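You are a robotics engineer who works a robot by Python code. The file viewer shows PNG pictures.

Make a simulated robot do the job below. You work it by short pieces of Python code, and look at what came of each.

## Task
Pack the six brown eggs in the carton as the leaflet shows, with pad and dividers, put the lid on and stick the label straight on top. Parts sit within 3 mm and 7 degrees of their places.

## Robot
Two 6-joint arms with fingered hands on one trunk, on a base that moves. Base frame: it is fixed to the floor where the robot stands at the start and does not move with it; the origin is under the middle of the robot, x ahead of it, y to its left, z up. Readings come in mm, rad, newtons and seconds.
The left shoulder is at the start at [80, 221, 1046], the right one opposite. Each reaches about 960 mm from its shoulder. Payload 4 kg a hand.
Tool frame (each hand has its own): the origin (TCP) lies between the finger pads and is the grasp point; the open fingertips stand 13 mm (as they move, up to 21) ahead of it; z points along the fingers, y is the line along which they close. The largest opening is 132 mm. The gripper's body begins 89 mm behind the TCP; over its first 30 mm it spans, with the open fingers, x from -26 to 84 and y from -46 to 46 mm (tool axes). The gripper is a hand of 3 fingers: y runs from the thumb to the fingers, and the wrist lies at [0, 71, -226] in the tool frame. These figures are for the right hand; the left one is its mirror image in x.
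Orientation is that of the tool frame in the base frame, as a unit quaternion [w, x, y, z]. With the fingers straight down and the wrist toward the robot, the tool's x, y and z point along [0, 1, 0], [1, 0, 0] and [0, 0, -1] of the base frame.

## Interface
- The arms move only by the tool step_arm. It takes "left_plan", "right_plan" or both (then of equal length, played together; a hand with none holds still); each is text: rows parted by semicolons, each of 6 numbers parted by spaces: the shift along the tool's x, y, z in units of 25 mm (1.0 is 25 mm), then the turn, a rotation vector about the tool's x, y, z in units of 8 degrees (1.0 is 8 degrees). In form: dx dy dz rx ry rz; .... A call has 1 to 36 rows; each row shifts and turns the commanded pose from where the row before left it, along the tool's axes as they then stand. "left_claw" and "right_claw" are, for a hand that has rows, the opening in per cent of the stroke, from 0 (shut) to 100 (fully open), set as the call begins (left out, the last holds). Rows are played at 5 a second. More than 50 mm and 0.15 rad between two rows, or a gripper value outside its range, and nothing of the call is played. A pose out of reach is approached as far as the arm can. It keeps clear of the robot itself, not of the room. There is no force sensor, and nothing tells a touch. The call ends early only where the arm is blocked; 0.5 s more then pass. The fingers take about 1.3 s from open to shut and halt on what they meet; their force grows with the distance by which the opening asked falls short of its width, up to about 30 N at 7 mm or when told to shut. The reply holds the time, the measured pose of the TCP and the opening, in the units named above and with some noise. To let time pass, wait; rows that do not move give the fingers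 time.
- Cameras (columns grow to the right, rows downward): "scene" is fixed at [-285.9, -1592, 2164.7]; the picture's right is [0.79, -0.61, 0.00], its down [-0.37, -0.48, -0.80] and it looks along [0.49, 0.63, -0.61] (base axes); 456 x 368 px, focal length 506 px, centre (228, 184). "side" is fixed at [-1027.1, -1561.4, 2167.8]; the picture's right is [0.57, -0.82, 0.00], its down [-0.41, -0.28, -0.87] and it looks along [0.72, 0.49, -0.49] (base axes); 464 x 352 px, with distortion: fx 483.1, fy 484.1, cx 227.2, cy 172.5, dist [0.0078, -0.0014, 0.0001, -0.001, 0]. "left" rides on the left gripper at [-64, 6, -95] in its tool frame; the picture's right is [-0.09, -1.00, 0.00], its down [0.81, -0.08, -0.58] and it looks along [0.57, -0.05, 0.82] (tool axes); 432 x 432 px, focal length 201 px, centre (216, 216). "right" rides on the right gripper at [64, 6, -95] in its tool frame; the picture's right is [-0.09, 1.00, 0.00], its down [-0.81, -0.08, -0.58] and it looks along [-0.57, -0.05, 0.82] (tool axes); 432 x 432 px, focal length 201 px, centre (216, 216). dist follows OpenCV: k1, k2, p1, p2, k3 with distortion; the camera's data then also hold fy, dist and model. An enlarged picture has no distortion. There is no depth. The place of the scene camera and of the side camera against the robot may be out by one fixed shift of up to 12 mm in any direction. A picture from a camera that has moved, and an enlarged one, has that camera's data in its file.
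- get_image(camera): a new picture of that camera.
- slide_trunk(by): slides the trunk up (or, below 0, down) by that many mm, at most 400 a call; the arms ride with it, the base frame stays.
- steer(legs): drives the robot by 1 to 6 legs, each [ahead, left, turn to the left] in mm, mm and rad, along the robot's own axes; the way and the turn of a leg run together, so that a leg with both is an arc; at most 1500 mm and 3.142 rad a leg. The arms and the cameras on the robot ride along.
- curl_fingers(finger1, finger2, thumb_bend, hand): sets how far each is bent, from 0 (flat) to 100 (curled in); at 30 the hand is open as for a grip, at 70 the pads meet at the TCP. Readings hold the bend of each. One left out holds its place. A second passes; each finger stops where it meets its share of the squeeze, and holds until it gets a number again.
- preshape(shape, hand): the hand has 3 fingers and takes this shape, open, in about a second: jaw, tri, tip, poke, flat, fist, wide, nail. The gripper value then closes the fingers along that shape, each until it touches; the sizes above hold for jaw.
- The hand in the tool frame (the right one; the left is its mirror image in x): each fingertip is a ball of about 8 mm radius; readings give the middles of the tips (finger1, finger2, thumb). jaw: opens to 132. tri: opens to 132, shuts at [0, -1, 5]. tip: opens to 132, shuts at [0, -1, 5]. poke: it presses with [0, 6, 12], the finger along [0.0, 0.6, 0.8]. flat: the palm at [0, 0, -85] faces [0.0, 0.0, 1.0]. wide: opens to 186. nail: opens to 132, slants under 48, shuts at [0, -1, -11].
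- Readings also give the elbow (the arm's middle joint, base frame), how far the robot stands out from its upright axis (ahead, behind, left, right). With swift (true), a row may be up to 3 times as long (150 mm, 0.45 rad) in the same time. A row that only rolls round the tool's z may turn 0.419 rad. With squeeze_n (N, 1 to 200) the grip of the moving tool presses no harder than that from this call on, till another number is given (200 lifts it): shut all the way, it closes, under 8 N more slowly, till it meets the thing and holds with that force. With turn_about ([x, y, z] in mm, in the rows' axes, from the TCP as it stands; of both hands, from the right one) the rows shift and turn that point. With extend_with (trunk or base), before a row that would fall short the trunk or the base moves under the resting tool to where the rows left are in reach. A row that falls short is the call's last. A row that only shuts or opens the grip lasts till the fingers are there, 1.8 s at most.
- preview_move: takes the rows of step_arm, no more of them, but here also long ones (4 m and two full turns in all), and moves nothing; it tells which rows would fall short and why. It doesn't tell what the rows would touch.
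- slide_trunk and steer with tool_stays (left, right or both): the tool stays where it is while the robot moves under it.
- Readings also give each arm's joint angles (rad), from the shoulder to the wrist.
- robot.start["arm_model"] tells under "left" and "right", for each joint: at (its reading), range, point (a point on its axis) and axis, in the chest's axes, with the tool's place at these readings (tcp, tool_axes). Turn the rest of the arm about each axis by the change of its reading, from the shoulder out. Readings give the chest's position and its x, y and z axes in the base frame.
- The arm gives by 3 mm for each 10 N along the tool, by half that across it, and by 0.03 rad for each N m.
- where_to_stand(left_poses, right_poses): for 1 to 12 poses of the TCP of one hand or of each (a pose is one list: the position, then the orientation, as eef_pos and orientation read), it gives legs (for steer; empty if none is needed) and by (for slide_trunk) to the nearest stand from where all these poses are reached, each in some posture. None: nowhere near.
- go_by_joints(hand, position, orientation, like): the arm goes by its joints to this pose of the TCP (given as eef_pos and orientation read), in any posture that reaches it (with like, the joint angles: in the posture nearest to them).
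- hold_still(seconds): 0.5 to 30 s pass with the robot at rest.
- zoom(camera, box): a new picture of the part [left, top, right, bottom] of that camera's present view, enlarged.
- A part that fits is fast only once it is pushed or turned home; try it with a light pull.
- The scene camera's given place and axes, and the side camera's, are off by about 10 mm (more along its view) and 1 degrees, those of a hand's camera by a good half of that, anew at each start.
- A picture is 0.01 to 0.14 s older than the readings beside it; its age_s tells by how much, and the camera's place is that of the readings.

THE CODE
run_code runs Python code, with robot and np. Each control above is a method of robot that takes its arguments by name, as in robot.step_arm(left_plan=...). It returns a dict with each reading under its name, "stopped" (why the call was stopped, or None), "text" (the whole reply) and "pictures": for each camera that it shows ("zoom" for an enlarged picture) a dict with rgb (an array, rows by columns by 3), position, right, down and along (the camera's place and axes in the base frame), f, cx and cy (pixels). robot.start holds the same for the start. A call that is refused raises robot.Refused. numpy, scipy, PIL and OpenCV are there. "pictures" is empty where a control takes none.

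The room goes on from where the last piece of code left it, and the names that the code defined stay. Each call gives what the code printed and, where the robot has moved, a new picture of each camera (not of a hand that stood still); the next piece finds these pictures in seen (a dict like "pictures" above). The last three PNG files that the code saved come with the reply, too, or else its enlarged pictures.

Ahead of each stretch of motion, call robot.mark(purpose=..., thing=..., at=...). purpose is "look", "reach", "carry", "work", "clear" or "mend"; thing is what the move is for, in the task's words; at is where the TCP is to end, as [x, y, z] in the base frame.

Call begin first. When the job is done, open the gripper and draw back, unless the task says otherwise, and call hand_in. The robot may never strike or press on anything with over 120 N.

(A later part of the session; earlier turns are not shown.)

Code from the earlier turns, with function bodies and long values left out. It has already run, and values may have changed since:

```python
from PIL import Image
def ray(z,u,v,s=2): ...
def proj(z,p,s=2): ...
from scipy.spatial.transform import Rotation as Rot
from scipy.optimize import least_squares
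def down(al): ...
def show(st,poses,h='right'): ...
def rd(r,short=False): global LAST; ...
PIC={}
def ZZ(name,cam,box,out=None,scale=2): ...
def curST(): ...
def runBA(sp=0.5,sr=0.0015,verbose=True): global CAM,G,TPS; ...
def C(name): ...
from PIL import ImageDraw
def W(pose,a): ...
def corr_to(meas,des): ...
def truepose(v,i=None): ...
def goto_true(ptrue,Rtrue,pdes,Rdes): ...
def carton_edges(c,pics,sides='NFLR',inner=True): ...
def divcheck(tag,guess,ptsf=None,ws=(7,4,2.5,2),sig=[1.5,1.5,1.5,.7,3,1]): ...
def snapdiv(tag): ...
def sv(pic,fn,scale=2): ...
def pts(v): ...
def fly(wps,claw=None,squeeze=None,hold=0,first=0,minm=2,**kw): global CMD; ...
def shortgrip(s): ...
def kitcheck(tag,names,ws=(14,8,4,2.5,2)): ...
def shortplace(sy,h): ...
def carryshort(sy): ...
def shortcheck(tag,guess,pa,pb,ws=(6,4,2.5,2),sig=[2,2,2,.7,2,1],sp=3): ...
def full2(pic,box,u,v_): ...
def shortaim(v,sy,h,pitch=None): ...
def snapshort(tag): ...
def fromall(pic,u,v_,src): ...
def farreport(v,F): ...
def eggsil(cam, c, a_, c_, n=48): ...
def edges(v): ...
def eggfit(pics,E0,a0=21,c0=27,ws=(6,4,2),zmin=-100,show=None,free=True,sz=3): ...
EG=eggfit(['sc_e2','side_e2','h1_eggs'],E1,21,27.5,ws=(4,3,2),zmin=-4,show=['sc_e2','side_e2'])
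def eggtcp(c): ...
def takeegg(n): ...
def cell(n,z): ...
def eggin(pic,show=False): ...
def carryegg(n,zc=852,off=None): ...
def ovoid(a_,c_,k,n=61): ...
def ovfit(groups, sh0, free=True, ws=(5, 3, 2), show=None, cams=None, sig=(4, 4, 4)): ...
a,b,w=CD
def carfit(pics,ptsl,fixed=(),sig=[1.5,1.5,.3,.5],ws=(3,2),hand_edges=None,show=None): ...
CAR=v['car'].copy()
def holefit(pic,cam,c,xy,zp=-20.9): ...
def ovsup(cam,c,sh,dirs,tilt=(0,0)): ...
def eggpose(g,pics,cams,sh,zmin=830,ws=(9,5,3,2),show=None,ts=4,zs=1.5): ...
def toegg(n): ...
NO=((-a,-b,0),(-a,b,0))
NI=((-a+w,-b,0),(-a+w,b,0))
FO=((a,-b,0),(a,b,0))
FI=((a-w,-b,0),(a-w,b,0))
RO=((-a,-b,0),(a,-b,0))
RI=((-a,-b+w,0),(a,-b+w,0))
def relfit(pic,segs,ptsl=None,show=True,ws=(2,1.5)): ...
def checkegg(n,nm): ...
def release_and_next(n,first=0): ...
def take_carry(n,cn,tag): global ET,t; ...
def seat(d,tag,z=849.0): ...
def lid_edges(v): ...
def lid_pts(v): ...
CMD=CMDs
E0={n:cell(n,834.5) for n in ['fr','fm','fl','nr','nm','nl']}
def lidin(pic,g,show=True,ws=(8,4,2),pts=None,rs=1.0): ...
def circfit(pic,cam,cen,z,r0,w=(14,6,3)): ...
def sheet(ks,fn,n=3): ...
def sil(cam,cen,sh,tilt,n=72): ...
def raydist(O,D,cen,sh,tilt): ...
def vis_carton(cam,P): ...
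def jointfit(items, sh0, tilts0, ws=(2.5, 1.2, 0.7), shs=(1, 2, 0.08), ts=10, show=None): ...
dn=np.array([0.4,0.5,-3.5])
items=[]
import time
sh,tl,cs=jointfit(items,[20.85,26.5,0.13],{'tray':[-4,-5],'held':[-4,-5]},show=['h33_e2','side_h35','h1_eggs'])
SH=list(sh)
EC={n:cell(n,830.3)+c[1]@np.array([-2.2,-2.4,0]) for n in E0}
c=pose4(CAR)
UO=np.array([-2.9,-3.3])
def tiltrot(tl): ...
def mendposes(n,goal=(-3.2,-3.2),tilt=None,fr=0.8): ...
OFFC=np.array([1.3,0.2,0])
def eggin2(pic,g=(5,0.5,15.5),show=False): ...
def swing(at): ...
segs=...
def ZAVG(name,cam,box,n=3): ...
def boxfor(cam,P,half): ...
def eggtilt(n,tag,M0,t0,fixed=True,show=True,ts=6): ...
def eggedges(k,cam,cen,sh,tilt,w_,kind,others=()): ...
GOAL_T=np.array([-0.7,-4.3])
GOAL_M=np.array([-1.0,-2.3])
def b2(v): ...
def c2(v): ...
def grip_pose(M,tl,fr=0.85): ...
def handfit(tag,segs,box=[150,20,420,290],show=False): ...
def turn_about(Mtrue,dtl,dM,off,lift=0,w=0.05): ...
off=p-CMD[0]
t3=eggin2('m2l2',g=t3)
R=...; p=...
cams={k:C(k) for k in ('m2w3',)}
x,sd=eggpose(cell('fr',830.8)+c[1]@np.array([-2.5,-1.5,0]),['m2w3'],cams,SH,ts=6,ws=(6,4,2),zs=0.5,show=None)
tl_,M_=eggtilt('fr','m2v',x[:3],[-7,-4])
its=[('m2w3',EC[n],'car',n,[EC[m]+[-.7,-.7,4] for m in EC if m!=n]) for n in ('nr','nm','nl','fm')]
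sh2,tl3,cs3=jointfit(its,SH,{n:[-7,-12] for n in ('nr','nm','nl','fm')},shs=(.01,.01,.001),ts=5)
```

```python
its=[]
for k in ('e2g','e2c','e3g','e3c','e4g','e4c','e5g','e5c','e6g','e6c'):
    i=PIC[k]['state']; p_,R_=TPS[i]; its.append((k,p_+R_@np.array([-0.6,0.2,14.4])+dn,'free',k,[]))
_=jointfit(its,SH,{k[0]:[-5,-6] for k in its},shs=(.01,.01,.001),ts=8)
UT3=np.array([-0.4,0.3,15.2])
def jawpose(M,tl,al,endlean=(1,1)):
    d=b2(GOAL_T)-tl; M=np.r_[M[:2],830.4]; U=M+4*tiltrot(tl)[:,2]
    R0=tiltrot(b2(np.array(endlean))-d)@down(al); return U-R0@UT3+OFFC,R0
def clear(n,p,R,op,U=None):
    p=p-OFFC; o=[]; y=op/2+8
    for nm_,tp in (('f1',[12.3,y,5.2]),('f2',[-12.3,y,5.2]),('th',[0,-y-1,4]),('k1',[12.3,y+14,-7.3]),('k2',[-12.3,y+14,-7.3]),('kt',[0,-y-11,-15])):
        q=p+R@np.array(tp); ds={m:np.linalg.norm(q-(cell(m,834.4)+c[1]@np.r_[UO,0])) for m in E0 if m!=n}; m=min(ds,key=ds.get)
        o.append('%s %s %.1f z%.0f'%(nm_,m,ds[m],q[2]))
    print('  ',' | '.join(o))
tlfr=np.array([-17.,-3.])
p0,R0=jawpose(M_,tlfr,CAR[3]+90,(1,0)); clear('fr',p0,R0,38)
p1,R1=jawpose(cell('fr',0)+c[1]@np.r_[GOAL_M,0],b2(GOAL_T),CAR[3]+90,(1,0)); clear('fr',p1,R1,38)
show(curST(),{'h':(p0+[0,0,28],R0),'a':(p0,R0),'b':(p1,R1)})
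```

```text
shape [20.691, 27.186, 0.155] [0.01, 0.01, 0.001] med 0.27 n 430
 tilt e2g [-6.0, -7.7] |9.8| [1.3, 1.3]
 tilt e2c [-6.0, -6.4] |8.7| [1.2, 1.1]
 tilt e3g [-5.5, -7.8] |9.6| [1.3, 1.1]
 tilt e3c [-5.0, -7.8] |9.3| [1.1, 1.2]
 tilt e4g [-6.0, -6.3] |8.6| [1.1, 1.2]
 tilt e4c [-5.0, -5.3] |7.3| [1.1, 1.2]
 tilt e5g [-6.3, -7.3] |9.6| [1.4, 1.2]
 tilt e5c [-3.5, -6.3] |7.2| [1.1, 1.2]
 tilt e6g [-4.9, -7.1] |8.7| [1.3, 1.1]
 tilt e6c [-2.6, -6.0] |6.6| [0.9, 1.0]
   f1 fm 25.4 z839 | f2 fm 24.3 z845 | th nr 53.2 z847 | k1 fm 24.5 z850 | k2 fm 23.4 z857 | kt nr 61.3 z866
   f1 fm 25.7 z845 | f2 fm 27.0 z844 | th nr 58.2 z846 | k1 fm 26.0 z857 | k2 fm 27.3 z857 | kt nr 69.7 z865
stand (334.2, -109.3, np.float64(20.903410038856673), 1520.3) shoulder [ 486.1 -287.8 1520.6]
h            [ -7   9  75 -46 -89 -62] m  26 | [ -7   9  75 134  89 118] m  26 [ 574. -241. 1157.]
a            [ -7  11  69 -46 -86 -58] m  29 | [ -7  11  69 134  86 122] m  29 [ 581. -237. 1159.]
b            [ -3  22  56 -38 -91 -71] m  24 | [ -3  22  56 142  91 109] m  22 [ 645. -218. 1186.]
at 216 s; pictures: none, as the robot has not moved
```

```python
def hand_pts(op):
    y=op/2+8.2; P_=[]
    for sx in (12.3,-12.3):
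        for f in np.linspace(0,1,6): P_.append(('f1' if sx>0 else 'f2',[sx,y+15.4*f,5.2-20.3*f]))
        for f in (0.3,0.6,1): P_.append(('m',[sx,y+15.4+7*f,-15.1-37*f]))
    for f in np.linspace(0,1,8): P_.append(('th',[0,-y-0.8-25*f,4-47*f]))
    return P_
def clear(n,p,R,op,present,verbose=True):
    p=p-OFFC; best={}
    for nm_,tp in hand_pts(op):
        q=p+R@np.array(tp)
        for m in present:
            d=q-(cell(m,834.4)+c[1]@np.r_[UO,0]); el=abs(d[2])/np.linalg.norm(d); g=np.linalg.norm(d)-(20.95+2.25*el**2)-8.3
            if g<best.get(nm_,(99,))[0]: best[nm_]=(round(g,1),m)
        ql=c[1].T@(q-c[0]); dx=min(abs(ql[0])-1.2,abs(abs(ql[0])-48.7)-1.5); dy=min(abs(abs(ql[1])-24.2)-1.2,abs(abs(ql[1])-73)-1.5)
        g=np.hypot(max(min(dx,dy),0),ql[2])-9.3
        if g<best.get('rim',(99,))[0]: best['rim']=(round(g,1),nm_)
    wl=max([(c[1].T@(p+R@np.array(tp)-c[0]))[0]+r_ for tp,r_ in (([0,-op/2-34,-43],13),([0,0,-120],45),([0,20,-150],45),([0,71,-226],52))])
    best['wall']=(round(83.2-wl,1),'')
    if verbose: print('   ',best)
    return best
def goalM(n): return cell(n,830.4)+c[1]@np.r_[GOAL_M,0]
T0=b2(np.array([-9.,-11.]))
def nowM(n): return cell(n,830.4)+c[1]@np.array([-2.4,-2.4,0])
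for n,M,tl,pres0,pres1,opts in (('nr',nowM('nr'),T0,['nm','nl','fr','fm','fl'],['fr','fm','fl','nl'],[(145,(4,3)),(148,(4,3))]),
      ('fr',M_,tlfr,['nm','nl','fm','fl'],['nm','nl','fm','fl'],[(147,(1,-8)),(143,(2,-8)),(143,(2,-12)),(147,(2,-12))]),
      ('fm',nowM('fm'),T0,['nr','nl','fr','fl'],['nr','nl','fr','fl'],[(145,(1,-2)),(148,(1,-2)),(145,(0,-4))])):
    for al,el_ in opts:
        print(n,al,el_); p0,R0=jawpose(M,tl,CAR[3]+al,el_); clear(n,p0,R0,40,pres0)
        p1,R1=jawpose(goalM(n),b2(GOAL_T),CAR[3]+al,el_); clear(n,p1,R1,40,pres1)
```

```text
nr 145 (4, 3)
    {'f1': (np.float64(24.5), 'nm'), 'rim': (np.float64(5.8), 'f1'), 'm': (np.float64(24.7), 'nm'), 'f2': (np.float64(1.0), 'nm'), 'th': (np.float64(3.8), 'fr'), 'wall': (np.float64(57.6), '')}
    {'f1': (np.float64(47.8), 'fr'), 'rim': (np.float64(5.4), 'f2'), 'm': (np.float64(46.0), 'nl'), 'f2': (np.float64(36.9), 'fm'), 'th': (np.float64(-0.5), 'fr'), 'wall': (np.float64(47.2), '')}
nr 148 (4, 3)
    {'f1': (np.float64(25.9), 'nm'), 'rim': (np.float64(5.8), 'f1'), 'm': (np.float64(26.2), 'nm'), 'f2': (np.float64(2.4), 'nm'), 'th': (np.float64(2.5), 'fr'), 'wall': (np.float64(56.0), '')}
    {'f1': (np.float64(48.0), 'fr'), 'rim': (np.float64(5.5), 'f2'), 'm': (np.float64(48.0), 'nl'), 'f2': (np.float64(38.5), 'fm'), 'th': (np.float64(-1.9), 'fr'), 'wall': (np.float64(45.6), '')}
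fr 147 (1, -8)
    {'f1': (np.float64(10.9), 'nm'), 'rim': (np.float64(2.4), 'f1'), 'm': (np.float64(6.6), 'nm'), 'f2': (np.float64(-0.3), 'nm'), 'th': (np.float64(40.2), 'fm'), 'wall': (np.float64(20.7), '')}
    {'f1': (np.float64(19.5), 'nm'), 'rim': (np.float64(4.1), 'th'), 'm': (np.float64(22.9), 'nm'), 'f2': (np.float64(1.8), 'fm'), 'th': (np.float64(41.7), 'fm'), 'wall': (np.float64(0.8), '')}
fr 143 (2, -8)
    {'f1': (np.float64(8.8), 'nm'), 'rim': (np.float64(2.6), 'f1'), 'm': (np.float64(7.7), 'nm'), 'f2': (np.float64(-0.5), 'fm'), 'th': (np.float64(41.3), 'fm'), 'wall': (np.float64(21.7), '')}
    {'f1': (np.float64(18.1), 'nm'), 'rim': (np.float64(3.4), 'th'), 'm': (np.float64(24.1), 'nm'), 'f2': (np.float64(0.2), 'fm'), 'th': (np.float64(42.8), 'fm'), 'wall': (np.float64(2.0), '')}
fr 143 (2, -12)
    {'f1': (np.float64(10.6), 'nm'), 'rim': (np.float64(2.9), 'f1'), 'm': (np.float64(10.8), 'nm'), 'f2': (np.float64(0.7), 'fm'), 'th': (np.float64(41.9), 'fm'), 'wall': (np.float64(21.3), '')}
    {'f1': (np.float64(19.6), 'nm'), 'rim': (np.float64(2.1), 'th'), 'm': (np.float64(27.0), 'nm'), 'f2': (np.float64(1.7), 'fm'), 'th': (np.float64(43.1), 'fm'), 'wall': (np.float64(2.1), '')}
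fr 147 (2, -12)
    {'f1': (np.float64(12.9), 'nm'), 'rim': (np.float64(2.9), 'f1'), 'm': (np.float64(10.4), 'nm'), 'f2': (np.float64(2.4), 'fm'), 'th': (np.float64(40.8), 'fm'), 'wall': (np.float64(19.3), '')}
    {'f1': (np.float64(21.2), 'nm'), 'rim': (np.float64(2.4), 'th'), 'm': (np.float64(26.5), 'nm'), 'f2': (np.float64(3.3), 'fm'), 'th': (np.float64(42.1), 'fm'), 'wall': (np.float64(-0.2), '')}
fm 145 (1, -2)
    {'f1': (np.float64(15.6), 'nl'), 'rim': (np.float64(5.3), 'f1'), 'm': (np.float64(16.7), 'nl'), 'f2': (np.float64(2.5), 'fl'), 'th': (np.float64(9.3), 'fr'), 'wall': (np.float64(12.2), '')}
    {'f1': (np.float64(16.2), 'nl'), 'rim': (np.float64(5.8), 'th'), 'm': (np.float64(18.7), 'nl'), 'f2': (np.float64(-1.0), 'fl'), 'th': (np.float64(12.7), 'fr'), 'wall': (np.float64(1.8), '')}
fm 148 (1, -2)
    {'f1': (np.float64(17.2), 'nl'), 'rim': (np.float64(5.3), 'f1'), 'm': (np.float64(16.6), 'nl'), 'f2': (np.float64(3.8), 'fl'), 'th': (np.float64(10.8), 'fr'), 'wall': (np.float64(10.6), '')}
    {'f1': (np.float64(17.7), 'nl'), 'rim': (np.float64(5.9), 'th'), 'm': (np.float64(18.4), 'nl'), 'f2': (np.float64(0.4), 'fl'), 'th': (np.float64(14.2), 'fr'), 'wall': (np.float64(0.2), '')}
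fm 145 (0, -4)
    {'f1': (np.float64(16.0), 'nl'), 'rim': (np.float64(5.1), 'f1'), 'm': (np.float64(17.5), 'nl'), 'f2': (np.float64(3.1), 'fl'), 'th': (np.float64(8.8), 'fr'), 'wall': (np.float64(13.2), '')}
    {'f1': (np.float64(16.6), 'nl'), 'rim': (np.float64(5.6), 'th'), 'm': (np.float64(19.4), 'nl'), 'f2': (np.float64(-0.4), 'fl'), 'th': (np.float64(12.2), 'fr'), 'wall': (np.float64(2.8), '')}
at 216 s; pictures: none, as the robot has not moved
```

```python
def leanpose(M,tl,al,lean):
    M=np.r_[M[:2],830.4]; U=M+4*tiltrot(tl)[:,2]
    R0=tiltrot(b2(np.array(lean,float)))@down(al); return U-R0@UT3+OFFC,R0
OFFC=np.array([1.2,0.1,0])
p0,R0=leanpose(nowM('nr'),T0,CAR[3]+146,(-3,-5)); clear('nr',p0,R0,41,['nm','nl','fr','fm','fl'])
robot.mark(purpose='mend',thing='brown egg',at=[round(float(x),1) for x in p0])
r=fly([(CMD[0]+[0,0,28],CMD[1],14)])
r=fly([(p0+[0,0,30],R0),(p0+[0,0,8],R0,14),(p0,R0,6)],claw=31,squeeze=6)
z=ZZ('n1g','right',[120,110,310,300]); t=eggin2('n1g',g=UT3,show=True)
```

```text
{'f1': (np.float64(25.1), 'nm'), 'rim': (np.float64(6.6), 'f1'), 'm': (np.float64(26.2), 'nm'), 'f2': (np.float64(1.8), 'nm'), 'th': (np.float64(2.8), 'fr'), 'wall': (np.float64(55.2), '')}
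t 217.5 stopped None p [952.8, -152.7, 879.5] alpha 128.5 z [-0.051, -0.005, -0.999] w 49.6
 q [-3.0, 15.0, 0.0, 71.0, -38.0, -80.0, -101.0] tips [[12.0, 31.1, 5.7], [-11.5, 74.0, 5.1], [0.0, -32.2, 4.0]] bend [56.0, 30.0, 56.0] chest [334.1, -109.3, 1520.3] base [330.9, -111.8, 0.363]
 err [-0.9  0.4 -1. ] [-0.17, -0.1, 0.01] rows 4 margin (35, 4)
t 219.7 stopped None p [897.2, -166.9, 848.9] alpha 153.6 z [0.04, 0.091, -0.995] w 41.8
 q [-1.0, -2.0, 0.0, 86.0, -31.0, -56.0, -119.0] tips [[11.3, 28.4, 4.4], [-12.2, 29.4, 5.1], [-0.2, -29.6, 3.5]] bend [58.0, 58.0, 57.0] chest [333.6, -111.4, 1521.6] base [330.9, -111.8, 0.363]
 err [-1.6  0.9 -0.5] [-0.15, 0.01, -0.11] rows 9 margin (36, 4)
a,c [21.0, 23.1] n 48 med 0.06740909852500031
egg in tool [-0.9 -0.4 14.8]
at 220 s; pictures: scene, right, side, a.png
```

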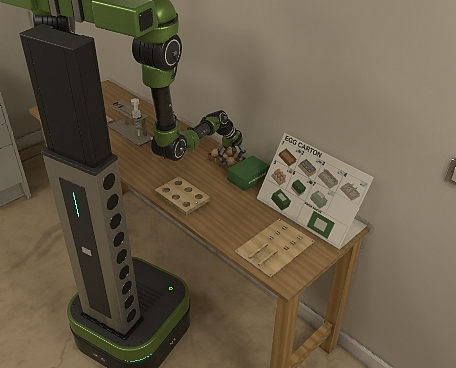

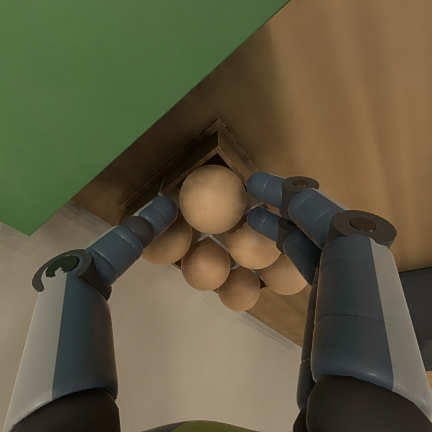

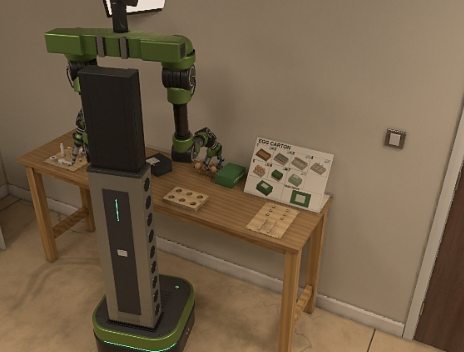

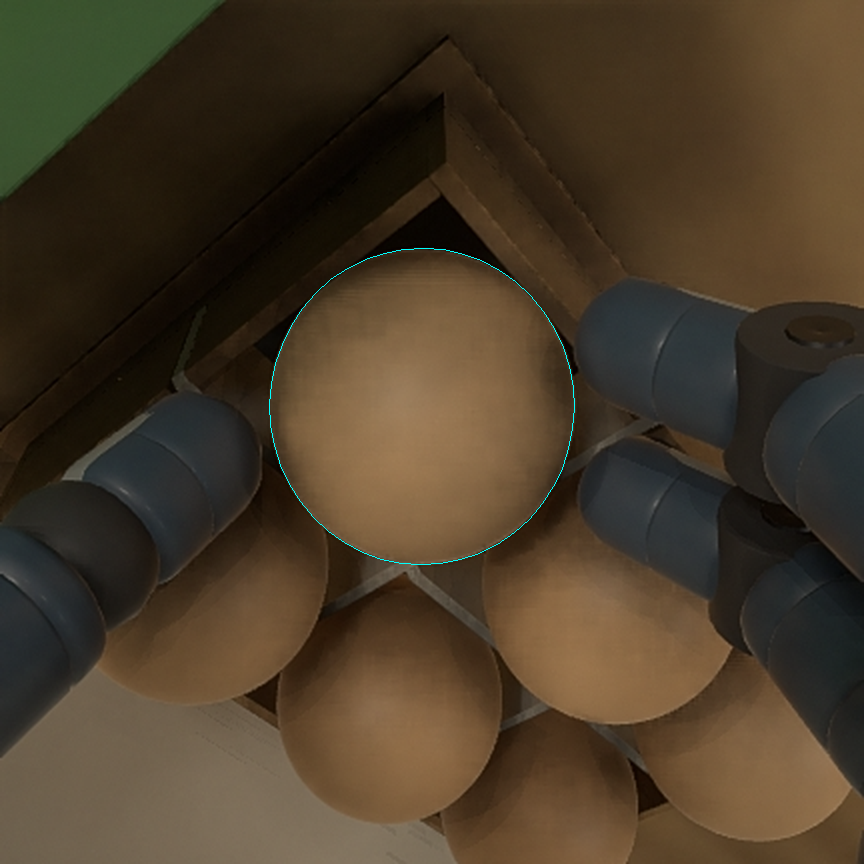

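```python
def grip(tag):
    r=fly([],claw=0,squeeze=6,hold=1); ZZ(tag,'right',[120,110,310,300]); t=eggin2(tag,g=UT3)
    assert 27<r['right_gripper_width']<35; return t
def placepose(Mt,axt,Mg,tlg,al):
    R=down(al); v_=R@axt; g_=tiltrot(tlg)[:,2]; ax=np.cross(v_,g_); R=Rot.from_rotvec(ax/np.linalg.norm(ax)*np.arcsin(np.linalg.norm(ax))).as_matrix()@R
    return Mg-R@Mt+OFFC,R
def ax2tilt(v_): return np.degrees(np.arccos(v_[2]))*v_[:2]/max(np.linalg.norm(v_[:2]),1e-9)
t=grip('n1p'); axt=CMD[1].T@tiltrot(T0)[:,2]; Mt=t-4*axt
TT=np.array([-5.3,-6.3]); MgT=EG['fl']+[0.1,-0.1,0]-4*tiltrot(TT)[:,2]
pT,RT=placepose(Mt,axt,MgT,TT,142); print(pT,RT[:,2])
robot.mark(purpose='mend',thing='brown egg',at=[round(float(x),1) for x in pT])
c0,R0=CMD[0].copy(),CMD[1].copy(); ux=c[1][:,0]; up=c0+c[1]@np.array([1.5,1.5,0])
hi=pT.copy(); hi[2]=892
r=fly([(up+[0,0,10],R0,7),(up+[0,0,36],R0,16),(np.r_[(up-ux*60)[:2],892],R0),(hi,RT),(pT+[0,0,24],RT,12)])
z=ZZ('n1c','right',[120,110,310,300]); t=eggin2('n1c',g=t)
def heldtilt(tag,M0,t0,kind='free',oth=(),ts=4,show=True):
    ZAVG(tag+'R','right',boxfor('right',M0,34)); ZAVG(tag+'S','scene',boxfor('scene',M0,75),4); ZAVG(tag+'D','side',boxfor('side',M0,80),4)
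    its=[(tag+k,M0,kind,'e',list(oth)) for k in 'RSD']
    sh2,tl,cs=jointfit(its,SH,{'e':t0},shs=(.01,.01,.001),ts=ts,show=[i[0] for i in its] if show else None); return tl['e'],cs[0]
tl_,Mh=heldtilt('n1t',CMD[0]+CMD[1]@(t-4*axt),ax2tilt(CMD[1]@axt)); print('predicted',ax2tilt(CMD[1]@axt))
```

```text
t 221.0 stopped None p [897.5, -167.2, 849.0] alpha 153.6 z [0.04, 0.091, -0.995] w 31.7
 q [-1.0, -2.0, 0.0, 86.0, -31.0, -56.0, -119.0] tips [[11.9, 22.9, 5.2], [-12.7, 23.7, 5.1], [0.3, -24.6, 3.9]] bend [61.0, 60.0, 60.0] chest [333.8, -111.5, 1521.6] base [330.9, -111.8, 0.363]
 err [-1.3  0.6 -0.4] [-0.15, 0.01, -0.11] rows 1 margin (53, 5)
a,c [21.0, 23.1] n 41 med 0.054132197708387376
egg in tool [-1.4  0.2 14.9]
[ 632.1 -137.   853.1] [-0.  0. -1.]
t 224.2 stopped None p [631.8, -136.9, 878.5] alpha 141.9 z [-0.02, 0.01, -1.0] w 31.6
 q [-43.0, -25.0, 0.0, 111.0, -38.0, -95.0, -79.0] tips [[11.9, 22.9, 5.2], [-11.3, 22.7, 5.2], [0.4, -23.4, 3.5]] bend [61.0, 61.0, 60.0] chest [333.3, -112.0, 1519.6] base [330.9, -111.8, 0.363]
 err [-0.3  0.1  1.4] [-0.14, 0.09, -0.23] rows 14 margin (20, 4)
a,c [21.0, 23.1] n 39 med 0.08022027698455807
egg in tool [-0.9  0.2 14.6]
shape [20.692, 27.186, 0.155] [0.01, 0.01, 0.001] med 0.51 n 120
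 tilt e [-5.3, -3.6] |6.4| [0.4, 0.4]
predicted [-5.3 -6.3]
at 224 s; pictures: scene, right, side, a.png, b.png, c.png
```

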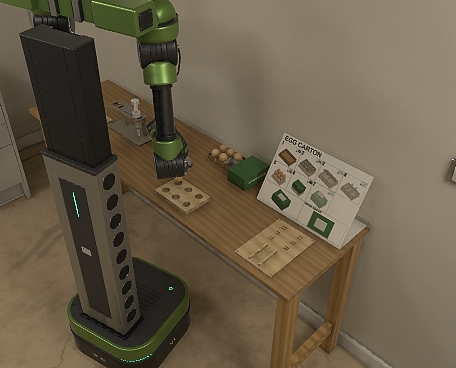

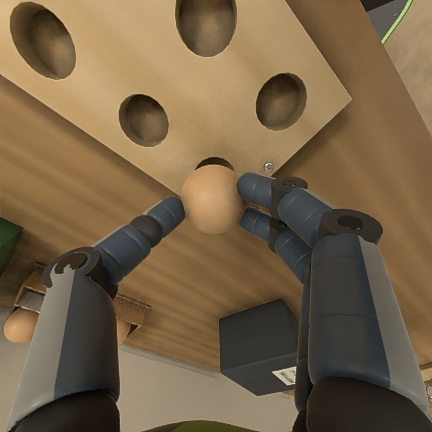

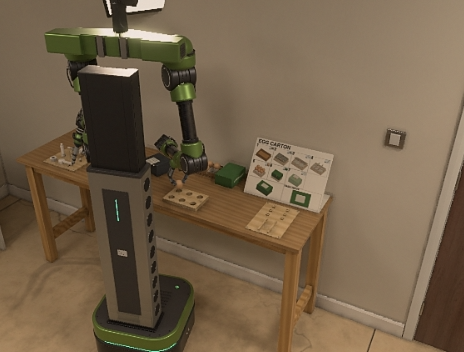

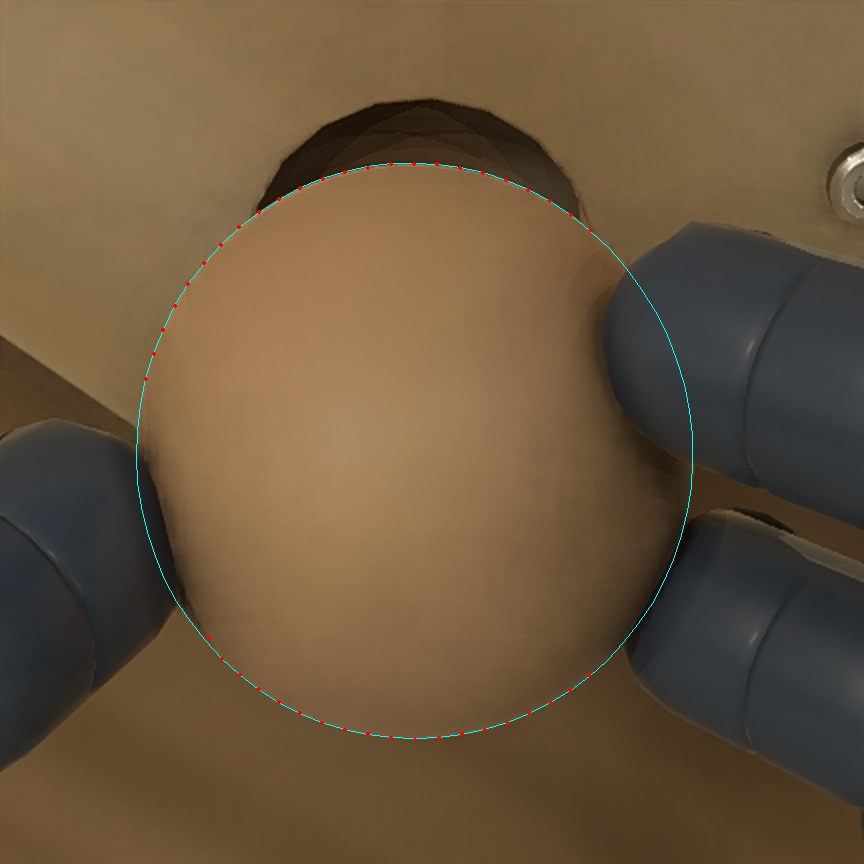

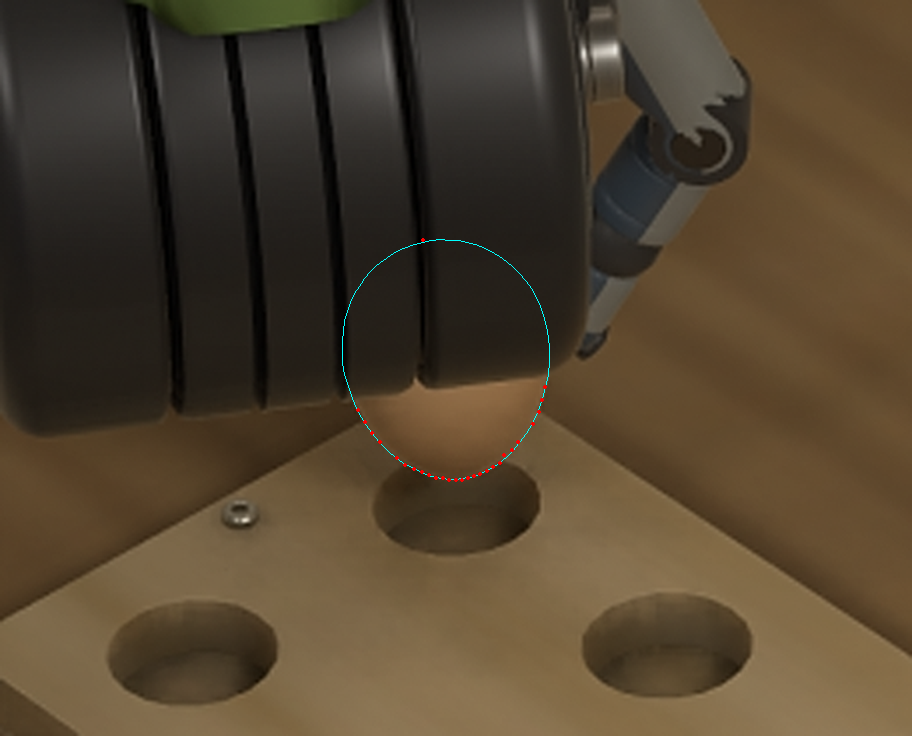

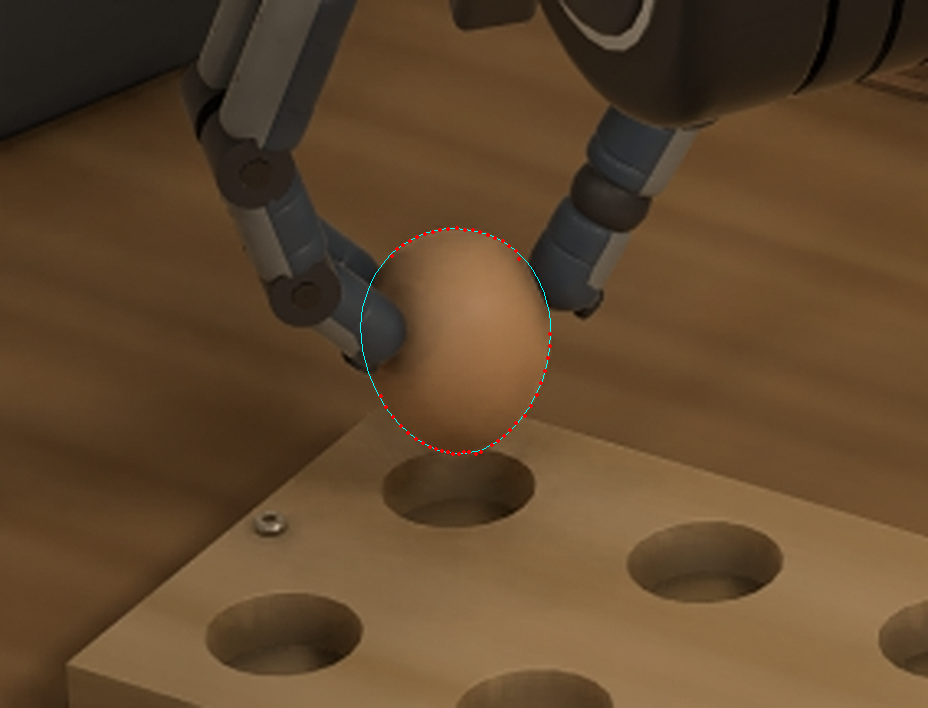

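```python
pT2=pT+[-0.2,1.2,-0.3]
r=fly([(pT2+[0,0,5],RT,10),(pT2,RT,4)])
z=ZZ('n1s','right',[120,110,310,300]); t=eggin2('n1s',g=t)
tlfr=np.array([-16.5,-3.]); Mfr=cell('fr',830.4)+c[1]@np.array([-2.1,-2.1,0])
p0,R0=jawpose(Mfr,tlfr,CAR[3]+145,(0.5,-11)); clear('fr',p0,R0,41,['nm','nl','fm','fl'])
robot.mark(purpose='mend',thing='brown egg',at=[round(float(x),1) for x in p0])
c0=CMD[0].copy()
r=fly([(c0+[0,0,12],RT,10),(c0+[0,0,36],RT,20)],claw=31,first=1)
hi=p0.copy(); hi[2]=890
r=fly([(hi-ux*70,R0),(hi,R0,30),(p0+[0,0,22],R0,14)])
z=ZZ('n2h','right',[100,40,380,320],'a.png'); z=ZZ('n2s','scene',[200,125,260,175],'b.png'); z=ZZ('n2tr','scene',[155,165,215,215],'c.png')
```

```text
t 225.6 stopped None p [631.4, -135.2, 852.4] alpha 142.1 z [-0.022, 0.009, -1.0] w 31.6
 q [-43.0, -24.0, 0.0, 107.0, -38.0, -92.0, -76.0] tips [[11.9, 22.9, 5.2], [-11.3, 22.7, 5.2], [0.4, -23.4, 3.5]] bend [61.0, 61.0, 60.0] chest [333.2, -112.1, 1519.6] base [330.9, -111.8, 0.363]
 err [-0.5  0.6 -0.4] [-0.19, 0.2, -0.08] rows 6 margin (21, 4)
a,c [21.0, 23.1] n 36 med 0.06394850544754148
egg in tool [-0.8  0.3 14.4]
    {'f1': (np.float64(10.7), 'nm'), 'rim': (np.float64(2.9), 'f1'), 'm': (np.float64(8.8), 'nm'), 'f2': (np.float64(1.3), 'fm'), 'th': (np.float64(41.6), 'fm'), 'wall': (np.float64(21.2), '')}
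t 228.0 stopped None p [631.1, -135.6, 890.3] alpha 142.1 z [-0.02, 0.008, -1.0] w 41.6
 q [-43.0, -25.0, 0.0, 114.0, -38.0, -96.0, -80.0] tips [[12.3, 28.1, 4.9], [-12.9, 28.0, 5.4], [0.2, -29.5, 3.0]] bend [58.0, 58.0, 57.0] chest [333.2, -112.2, 1519.6] base [330.9, -111.8, 0.363]
 err [-0.8  0.2  1.5] [-0.24, 0.04, -0.08] rows 6 margin (19, 4)
t 231.1 stopped None p [941.5, -160.7, 870.7] alpha 151.6 z [0.241, 0.163, -0.957] w 41.7
 q [1.0, -2.0, 0.0, 87.0, -36.0, -46.0, -111.0] tips [[12.3, 28.1, 4.9], [-12.9, 28.0, 5.4], [0.2, -29.5, 3.0]] bend [58.0, 58.0, 57.0] chest [332.8, -111.5, 1520.4] base [330.9, -111.8, 0.363]
 err [-1.7  0.7  0. ] [0.0, 0.4, -0.01] rows 13 margin (21, 4)
at 231 s; pictures: scene, right, side, a.png, b.png, c.png
```

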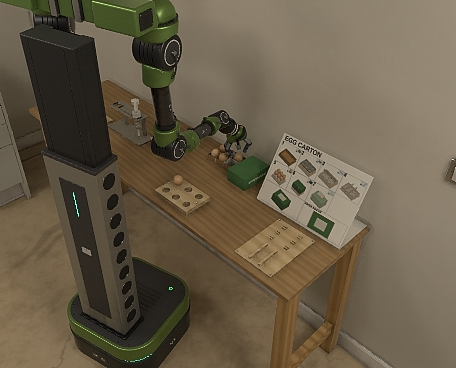

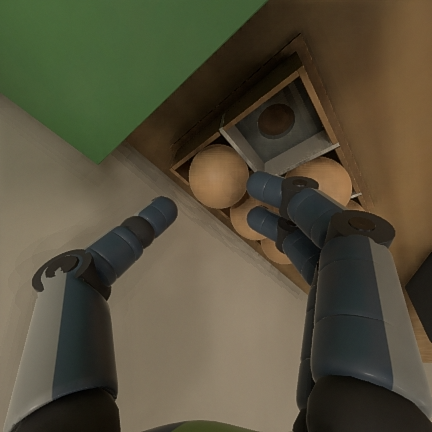

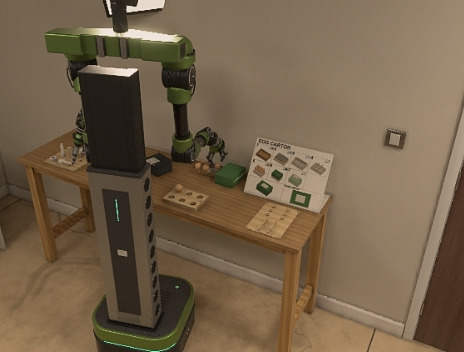

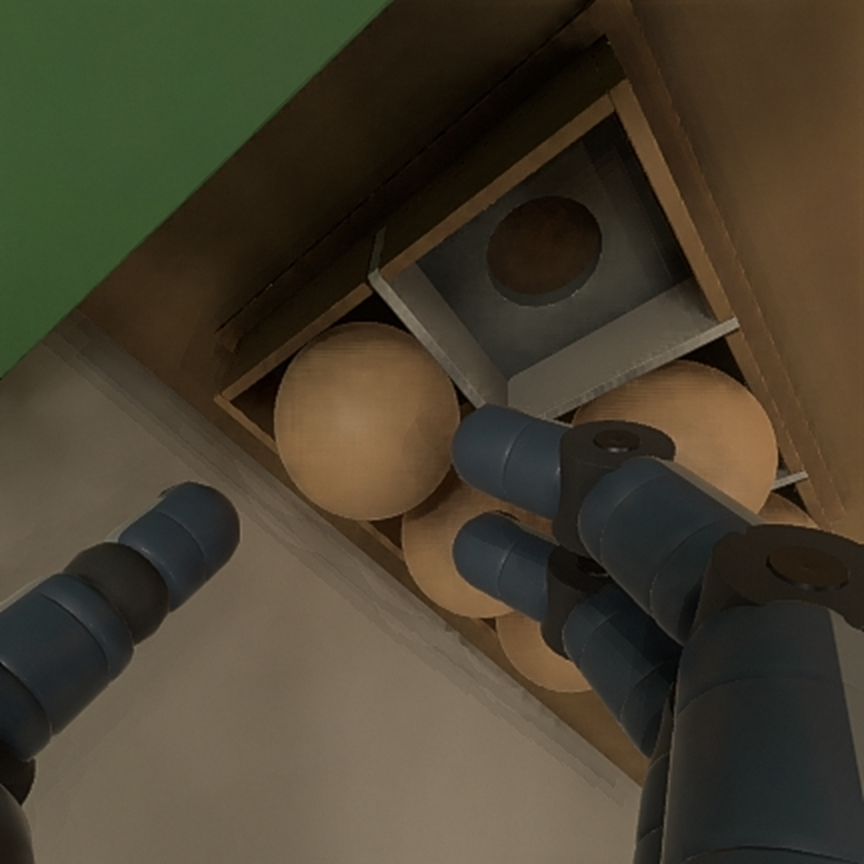

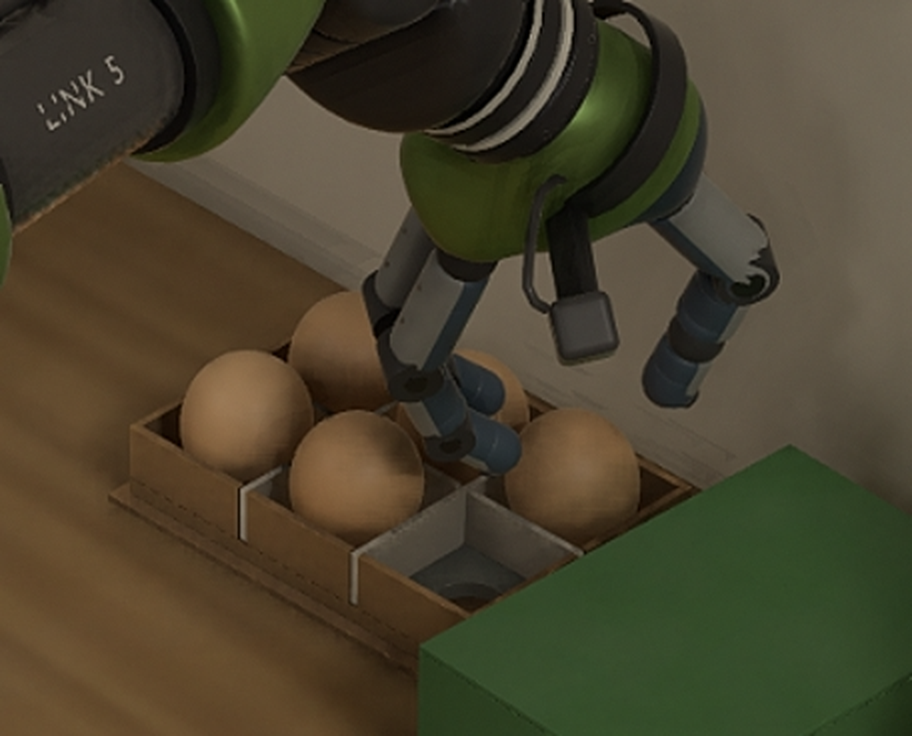

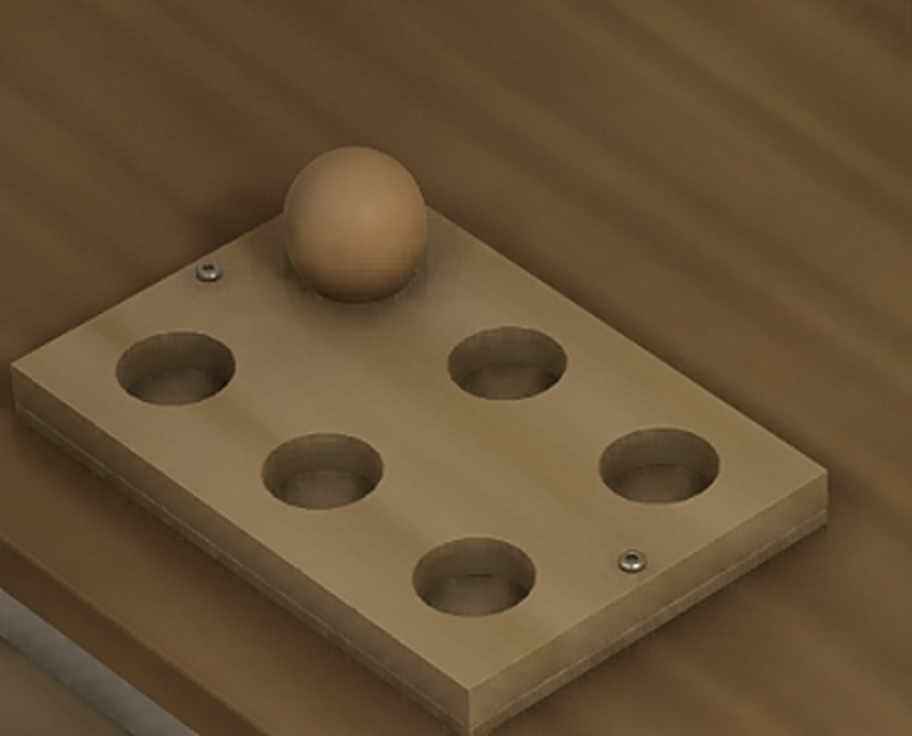

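```python
sg=[NO+(0.02,0.30),NI+(0.03,0.30),RO+(0.04,0.44),RO+(0.56,0.96),RI+(0.05,0.44),RI+(0.8,0.95),FO+(0.02,0.15),FI+(0.03,0.12),NO+(0.37,0.5)]
p,R=relfit('n2h',sg,[((-a,-b,0),(627,78)),((a,-b,0),(214,399))],ws=(2,1.5),show=False); print('true-cmd',p-CMD[0]); TPS[PIC['n2h']['state']]=(p,R)
PRES={'nm','nl','fr','fm','fl'}
def eggtilt(n,tag,M0,t0,show=True,ts=6,extra=()):
    oth=[cell(m,834.4)+c[1]@np.r_[UO,0] for m in PRES if m!=n]
    ZAVG(tag+'R','right',boxfor('right',M0,34)); ZAVG(tag+'S','scene',boxfor('scene',M0,75),4); ZAVG(tag+'D','side',boxfor('side',M0,80),4)
    its=[(k,M0,'car',n,oth) for k in [tag+'R',tag+'S',tag+'D']+list(extra)]
    sh2,tl,cs=jointfit(its,SH,{n:t0},shs=(.01,.01,.001),ts=ts,show=[i[0] for i in its] if show else None)
    tc=c2(tl[n]); Mc=c[1].T@(cs[0]-cell(n,830)); print(n,'tilt in carton',tc.round(1),'|%.1f|'%np.linalg.norm(tc),'M',Mc.round(1)); return tl[n],cs[0]
tl_,M_=eggtilt('fr','n2t',Mfr+[0,0,.6],tlfr,extra=['m2vR'])
```

```text
st101 [-0.0, -0.03, -0.06, -0.25, 0.43, 0.22] +- [0.1, 0.1, 0.06, 0.09, 0.1, 0.15]
  edges [-0.12, 0.26, 0.07, 0.19, -0.12, -0.17, 0.06, -0.01, -0.13]
true-cmd [-1.  -0.8  0.1]
shape [20.851, 27.186, 0.117] [0.075, 0.01, 0.014] med 0.6 n 173
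 tilt fr [-15.8, -3.2] |16.1| [0.3, 1.0]
fr tilt in carton [-16.1  -1. ] |16.1| M [-2.  -1.7  1.1]
at 231 s; pictures: a.png, b.png, c.png
```

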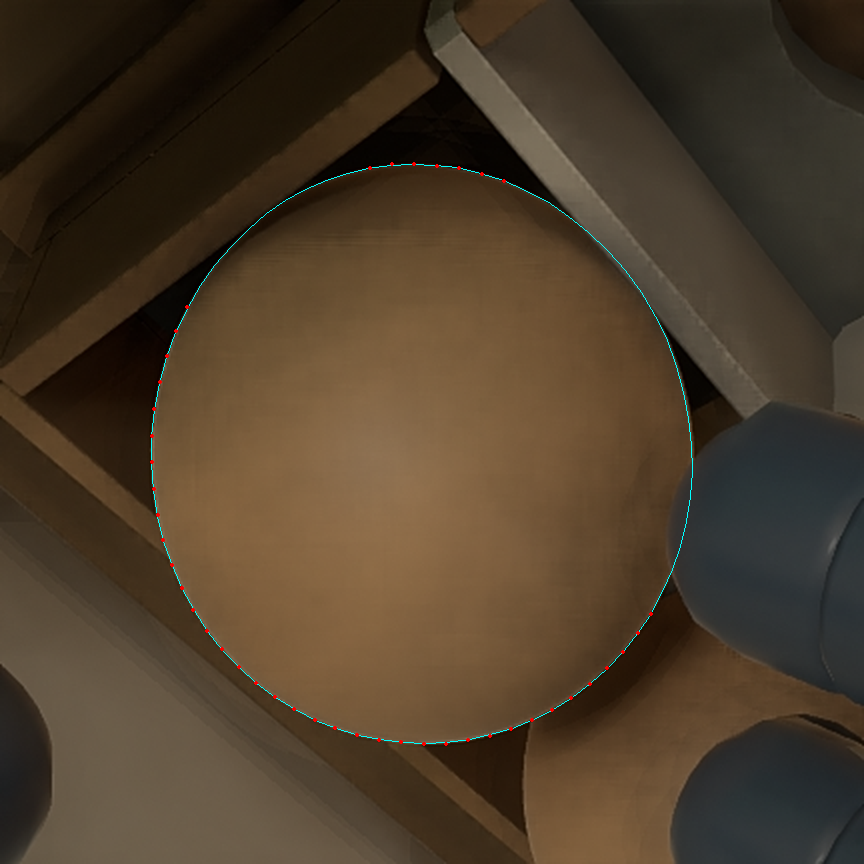

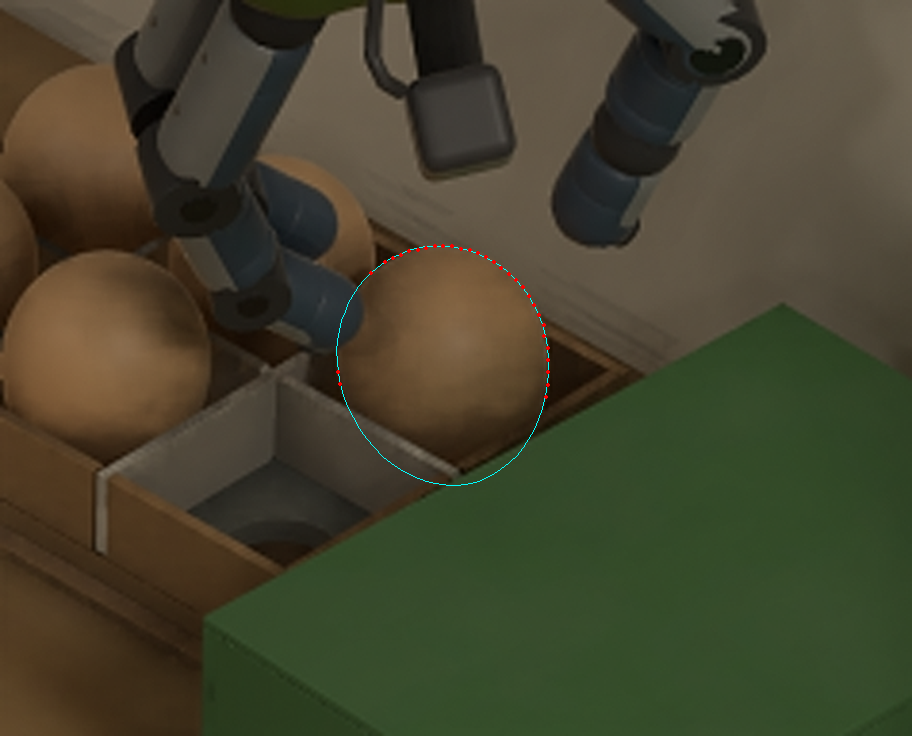

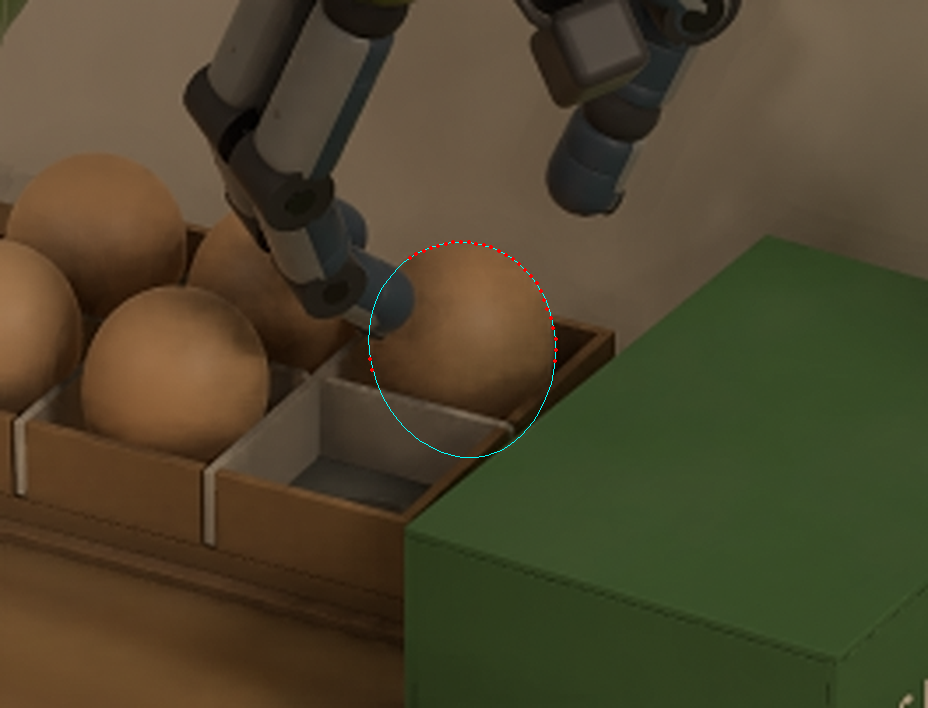

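```python
def prof(sh,ph):
    s=np.sin(ph); k=list(sh[2:])+[0,0]; return sh[0]*np.cos(ph)*(1+k[0]*s+k[1]*s*s+k[2]*s**3),sh[1]*s
def sil(cam,cen,sh,tilt,n=72):
    Rt=tiltrot(tilt); o=Rt.T@(cam['position']-cen)
    d=-o/np.linalg.norm(o); e1=np.cross(d,[0.01,0.02,1]); e1/=np.linalg.norm(e1); e2=np.cross(d,e1)
    th=np.linspace(0,2*np.pi,n,endpoint=False); m=np.cos(th)[:,None]*e1+np.sin(th)[:,None]*e2
    ph=np.linspace(-np.pi/2,np.pi/2,361); rr,zz=prof(sh,ph); beta=np.full(n,sh[0]/np.linalg.norm(o))
    for it in range(3):
        nn=m*np.cos(beta)[:,None]-d*np.sin(beta)[:,None]; nr=np.linalg.norm(nn[:,:2],axis=1)
        H=nr[:,None]*rr+nn[:,2:3]*zz; j=H.argmax(1); beta=np.arcsin(H.max(1)/np.linalg.norm(o))
    return np.c_[nn[:,:2]/nr[:,None]*rr[j][:,None],zz[j]]@Rt.T+cen
_HS={}
def raydist(O,D,cen,sh,tilt):
    Rt=tiltrot(tilt); o=(O-cen)@Rt; d=D@Rt; t0=-(o*d).sum(1); q=o+t0[:,None]*d; e1=q/np.linalg.norm(q,axis=1)[:,None]; e2=np.cross(d,e1)
    an=np.radians(np.linspace(-24,24,33)); nn=np.cos(an)[None,:,None]*e1[:,None]+np.sin(an)[None,:,None]*e2[:,None]
    key=tuple(sh); el=np.linspace(-np.pi/2,np.pi/2,721)
    if key not in _HS:
        if len(_HS)>50: _HS.clear()
        rr,zz=prof(sh,np.linspace(-np.pi/2,np.pi/2,721)); _HS[key]=(np.cos(el)[:,None]*rr+np.sin(el)[:,None]*zz).max(1)
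    g=(nn*q[:,None]).sum(-1)-np.interp(np.arcsin(np.clip(nn[...,2],-1,1)),el,_HS[key])
    j=np.clip(g.argmax(1),1,31); ii=np.arange(len(g)); y0,y1,y2=g[ii,j-1],g[ii,j],g[ii,j+1]
    return y1-0.125*(y0-y2)**2/np.minimum(y0-2*y1+y2,-1e-6)
from scipy.sparse import lil_matrix
from scipy.optimize._numdiff import approx_derivative,group_columns
def jointfit(items,sh0,tilts0,ws=(2.5,1.2,0.6),shs=None,ts=10,show=None,verbose=True):
    free=shs is not None and shs[0]>0.1; ns=len(sh0) if free else 0
    cams={it[0]:C(it[0]) for it in items}; tn=list(tilts0); nt=len(tn)
    x=np.r_[list(sh0)[:ns],np.concatenate([tilts0[n] for n in tn]),np.concatenate([it[1] for it in items])].astype(float); x0=x.copy(); o=ns+2*nt
    S_=lambda x: x[:ns] if free else np.array(sh0)
    for w_ in ws:
        M=[]
        for j,it in enumerate(items):
            ti=ns+2*tn.index(it[3]); m=eggedges(it[0],cams[it[0]],x[o+3*j:o+3*j+3],S_(x),x[ti:ti+2],w_,it[2],it[4])
            if len(m)>8:
                R_=[ray(cams[it[0]],*u,s=1) for u in m]; L=np.linalg.norm(cams[it[0]]['position']-it[1])
                M.append((j,ti,np.array([r[0] for r in R_]),np.array([r[1]/np.linalg.norm(r[1]) for r in R_]),np.hypot(0.04,0.2*L/min(cams[it[0]]['f'],1206 if L<1000 else 3000)),m))
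        sg=np.r_[list(shs)[:ns] if free else [],np.full(2*nt,ts),np.tile([3,3,3],len(items))]
        def rb(r): return np.sign(r)*np.sqrt(np.log1p(r*r))
        def f(x): return np.concatenate([rb(raydist(O,D,x[o+3*j:o+3*j+3],S_(x),x[ti:ti+2])/s_) for j,ti,O,D,s_,m in M]+[(x-x0)/sg])
        nres=sum(len(m[2]) for m in M)+len(x); S=lil_matrix((nres,len(x)),dtype=int); r0=0
        for j,ti,O,D,s_,m in M: n=len(O); S[r0:r0+n,:ns]=1; S[r0:r0+n,ti:ti+2]=1; S[r0:r0+n,o+3*j:o+3*j+3]=1; r0+=n
        for j in range(len(x)): S[r0+j,j]=1
        gr=group_columns(S); st=np.r_[[.005,.005,.0005,.0005,.0005][:ns],np.full(2*nt,.02),np.full(3*len(items),.004)]
        s=least_squares(f,x,jac=lambda x:approx_derivative(f,x,abs_step=st,sparsity=(S,gr),method='2-point').toarray(),x_scale=st*200,max_nfev=30); x=s.x
    sd=np.sqrt(np.diag(np.linalg.inv(s.jac.T@s.jac)))
    if verbose:
        print('shape',np.round(S_(x),3).tolist(),sd[:ns].round(3).tolist(),'med',np.median(abs(s.fun[:r0])).round(2),'cost/n %.3f'%(2*s.cost/r0),'n',r0)
        for j,n in enumerate(tn): print(' tilt',n,x[ns+2*j:ns+2+2*j].round(1).tolist(),'|%.1f|'%np.linalg.norm(x[ns+2*j:ns+2+2*j]),sd[ns+2*j:ns+2+2*j].round(1).tolist())
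    for k,fn in zip(show or [],('a.png','b.png','c.png')):
        im=Image.fromarray(PIC[k]['rgb']); im=im.resize((im.width*2,im.height*2),Image.LANCZOS); dr=ImageDraw.Draw(im)
        for j,ti,O,D,s_,m in M:
            if items[j][0]==k:
                u=proj(cams[k],sil(cams[k],x[o+3*j:o+3*j+3],S_(x),x[ti:ti+2])); dr.line([tuple(q) for q in u]+[tuple(u[0])],fill=(0,255,255))
                for q in m: dr.ellipse([2*q[0]-1.5,2*q[1]-1.5,2*q[0]+1.5,2*q[1]+1.5],fill=(255,0,0))
        im.save(fn)
    return S_(x),{n:x[ns+2*j:ns+2+2*j] for j,n in enumerate(tn)},x[o:].reshape(-1,3)
oth=lambda n:[EC[m]+[-.7,-.7,4] for m in EC if m!=n]
big=[(it[0],cc_)+it[2:] for it,cc_ in zip(items,cs)]
big+=[('n1t'+k,Mh,'free','held2',[]) for k in 'RD']
big+=[(k,M_,'car','fr2',oth('fr')) for k in ('m2vR','m2vS','m2vD')]+[(k,M_,'car','fr2',[]) for k in ('n2tR','n2tS','n2tD')]
big+=[(k,EC[n]+[0,0,.7],'car',n,oth(n)) for k,ns in (('allE',['fm','nm','nr']),('e3w',['fm']),('e6w',['nm','fm']),('e5w',['nr']),('m1h',['nm','nr']),('m2w3',['nm','nr'])) for n in ns]
t0=time.time()
T_0={'tray':[-6,-6],'held':[-5,-5],'held2':[-5,-4],'fr2':[-16,-3],'fm':[-8,-12],'nm':[-7,-12],'nr':[-7,-11]}
shA,tA,cA=jointfit(big,SH,T_0,shs=(1,2,.08),ws=(1.2,0.6)); print(time.time()-t0)
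shB,tB,cB=jointfit(big,SH+[0,0],T_0,shs=(1,2,.08,.05,.05),ws=(1.2,0.6)); print(time.time()-t0)
```

```text
shape [20.728, 27.354, 0.161] [0.022, 0.101, 0.005] med 0.5 cost/n 0.565 n 2446
 tilt tray [-5.7, -6.6] |8.8| [0.3, 0.3]
 tilt held [-5.3, -5.9] |7.9| [0.4, 0.4]
 tilt held2 [-6.1, -4.1] |7.4| [0.5, 0.5]
 tilt fr2 [-16.2, -2.0] |16.4| [0.4, 0.5]
 tilt fm [-8.4, -12.2] |14.8| [0.6, 0.6]
 tilt nm [-6.2, -13.2] |14.6| [0.5, 0.7]
 tilt nr [-6.4, -11.4] |13.0| [0.5, 0.6]
22.492016792297363
shape [20.758, 27.292, 0.152, 0.004, -0.027] [0.025, 0.116, 0.005, 0.008, 0.013] med 0.5 cost/n 0.563 n 2447
 tilt tray [-5.7, -6.6] |8.7| [0.3, 0.3]
 tilt held [-5.3, -6.0] |8.0| [0.4, 0.4]
 tilt held2 [-6.2, -4.1] |7.5| [0.5, 0.5]
 tilt fr2 [-16.2, -2.1] |16.3| [0.4, 0.5]
 tilt fm [-8.4, -12.1] |14.7| [0.6, 0.7]
 tilt nm [-6.2, -13.2] |14.6| [0.5, 0.7]
 tilt nr [-6.3, -11.3] |13.0| [0.5, 0.6]
51.549912214279175
at 231 s; pictures: none, as the robot has not moved
```

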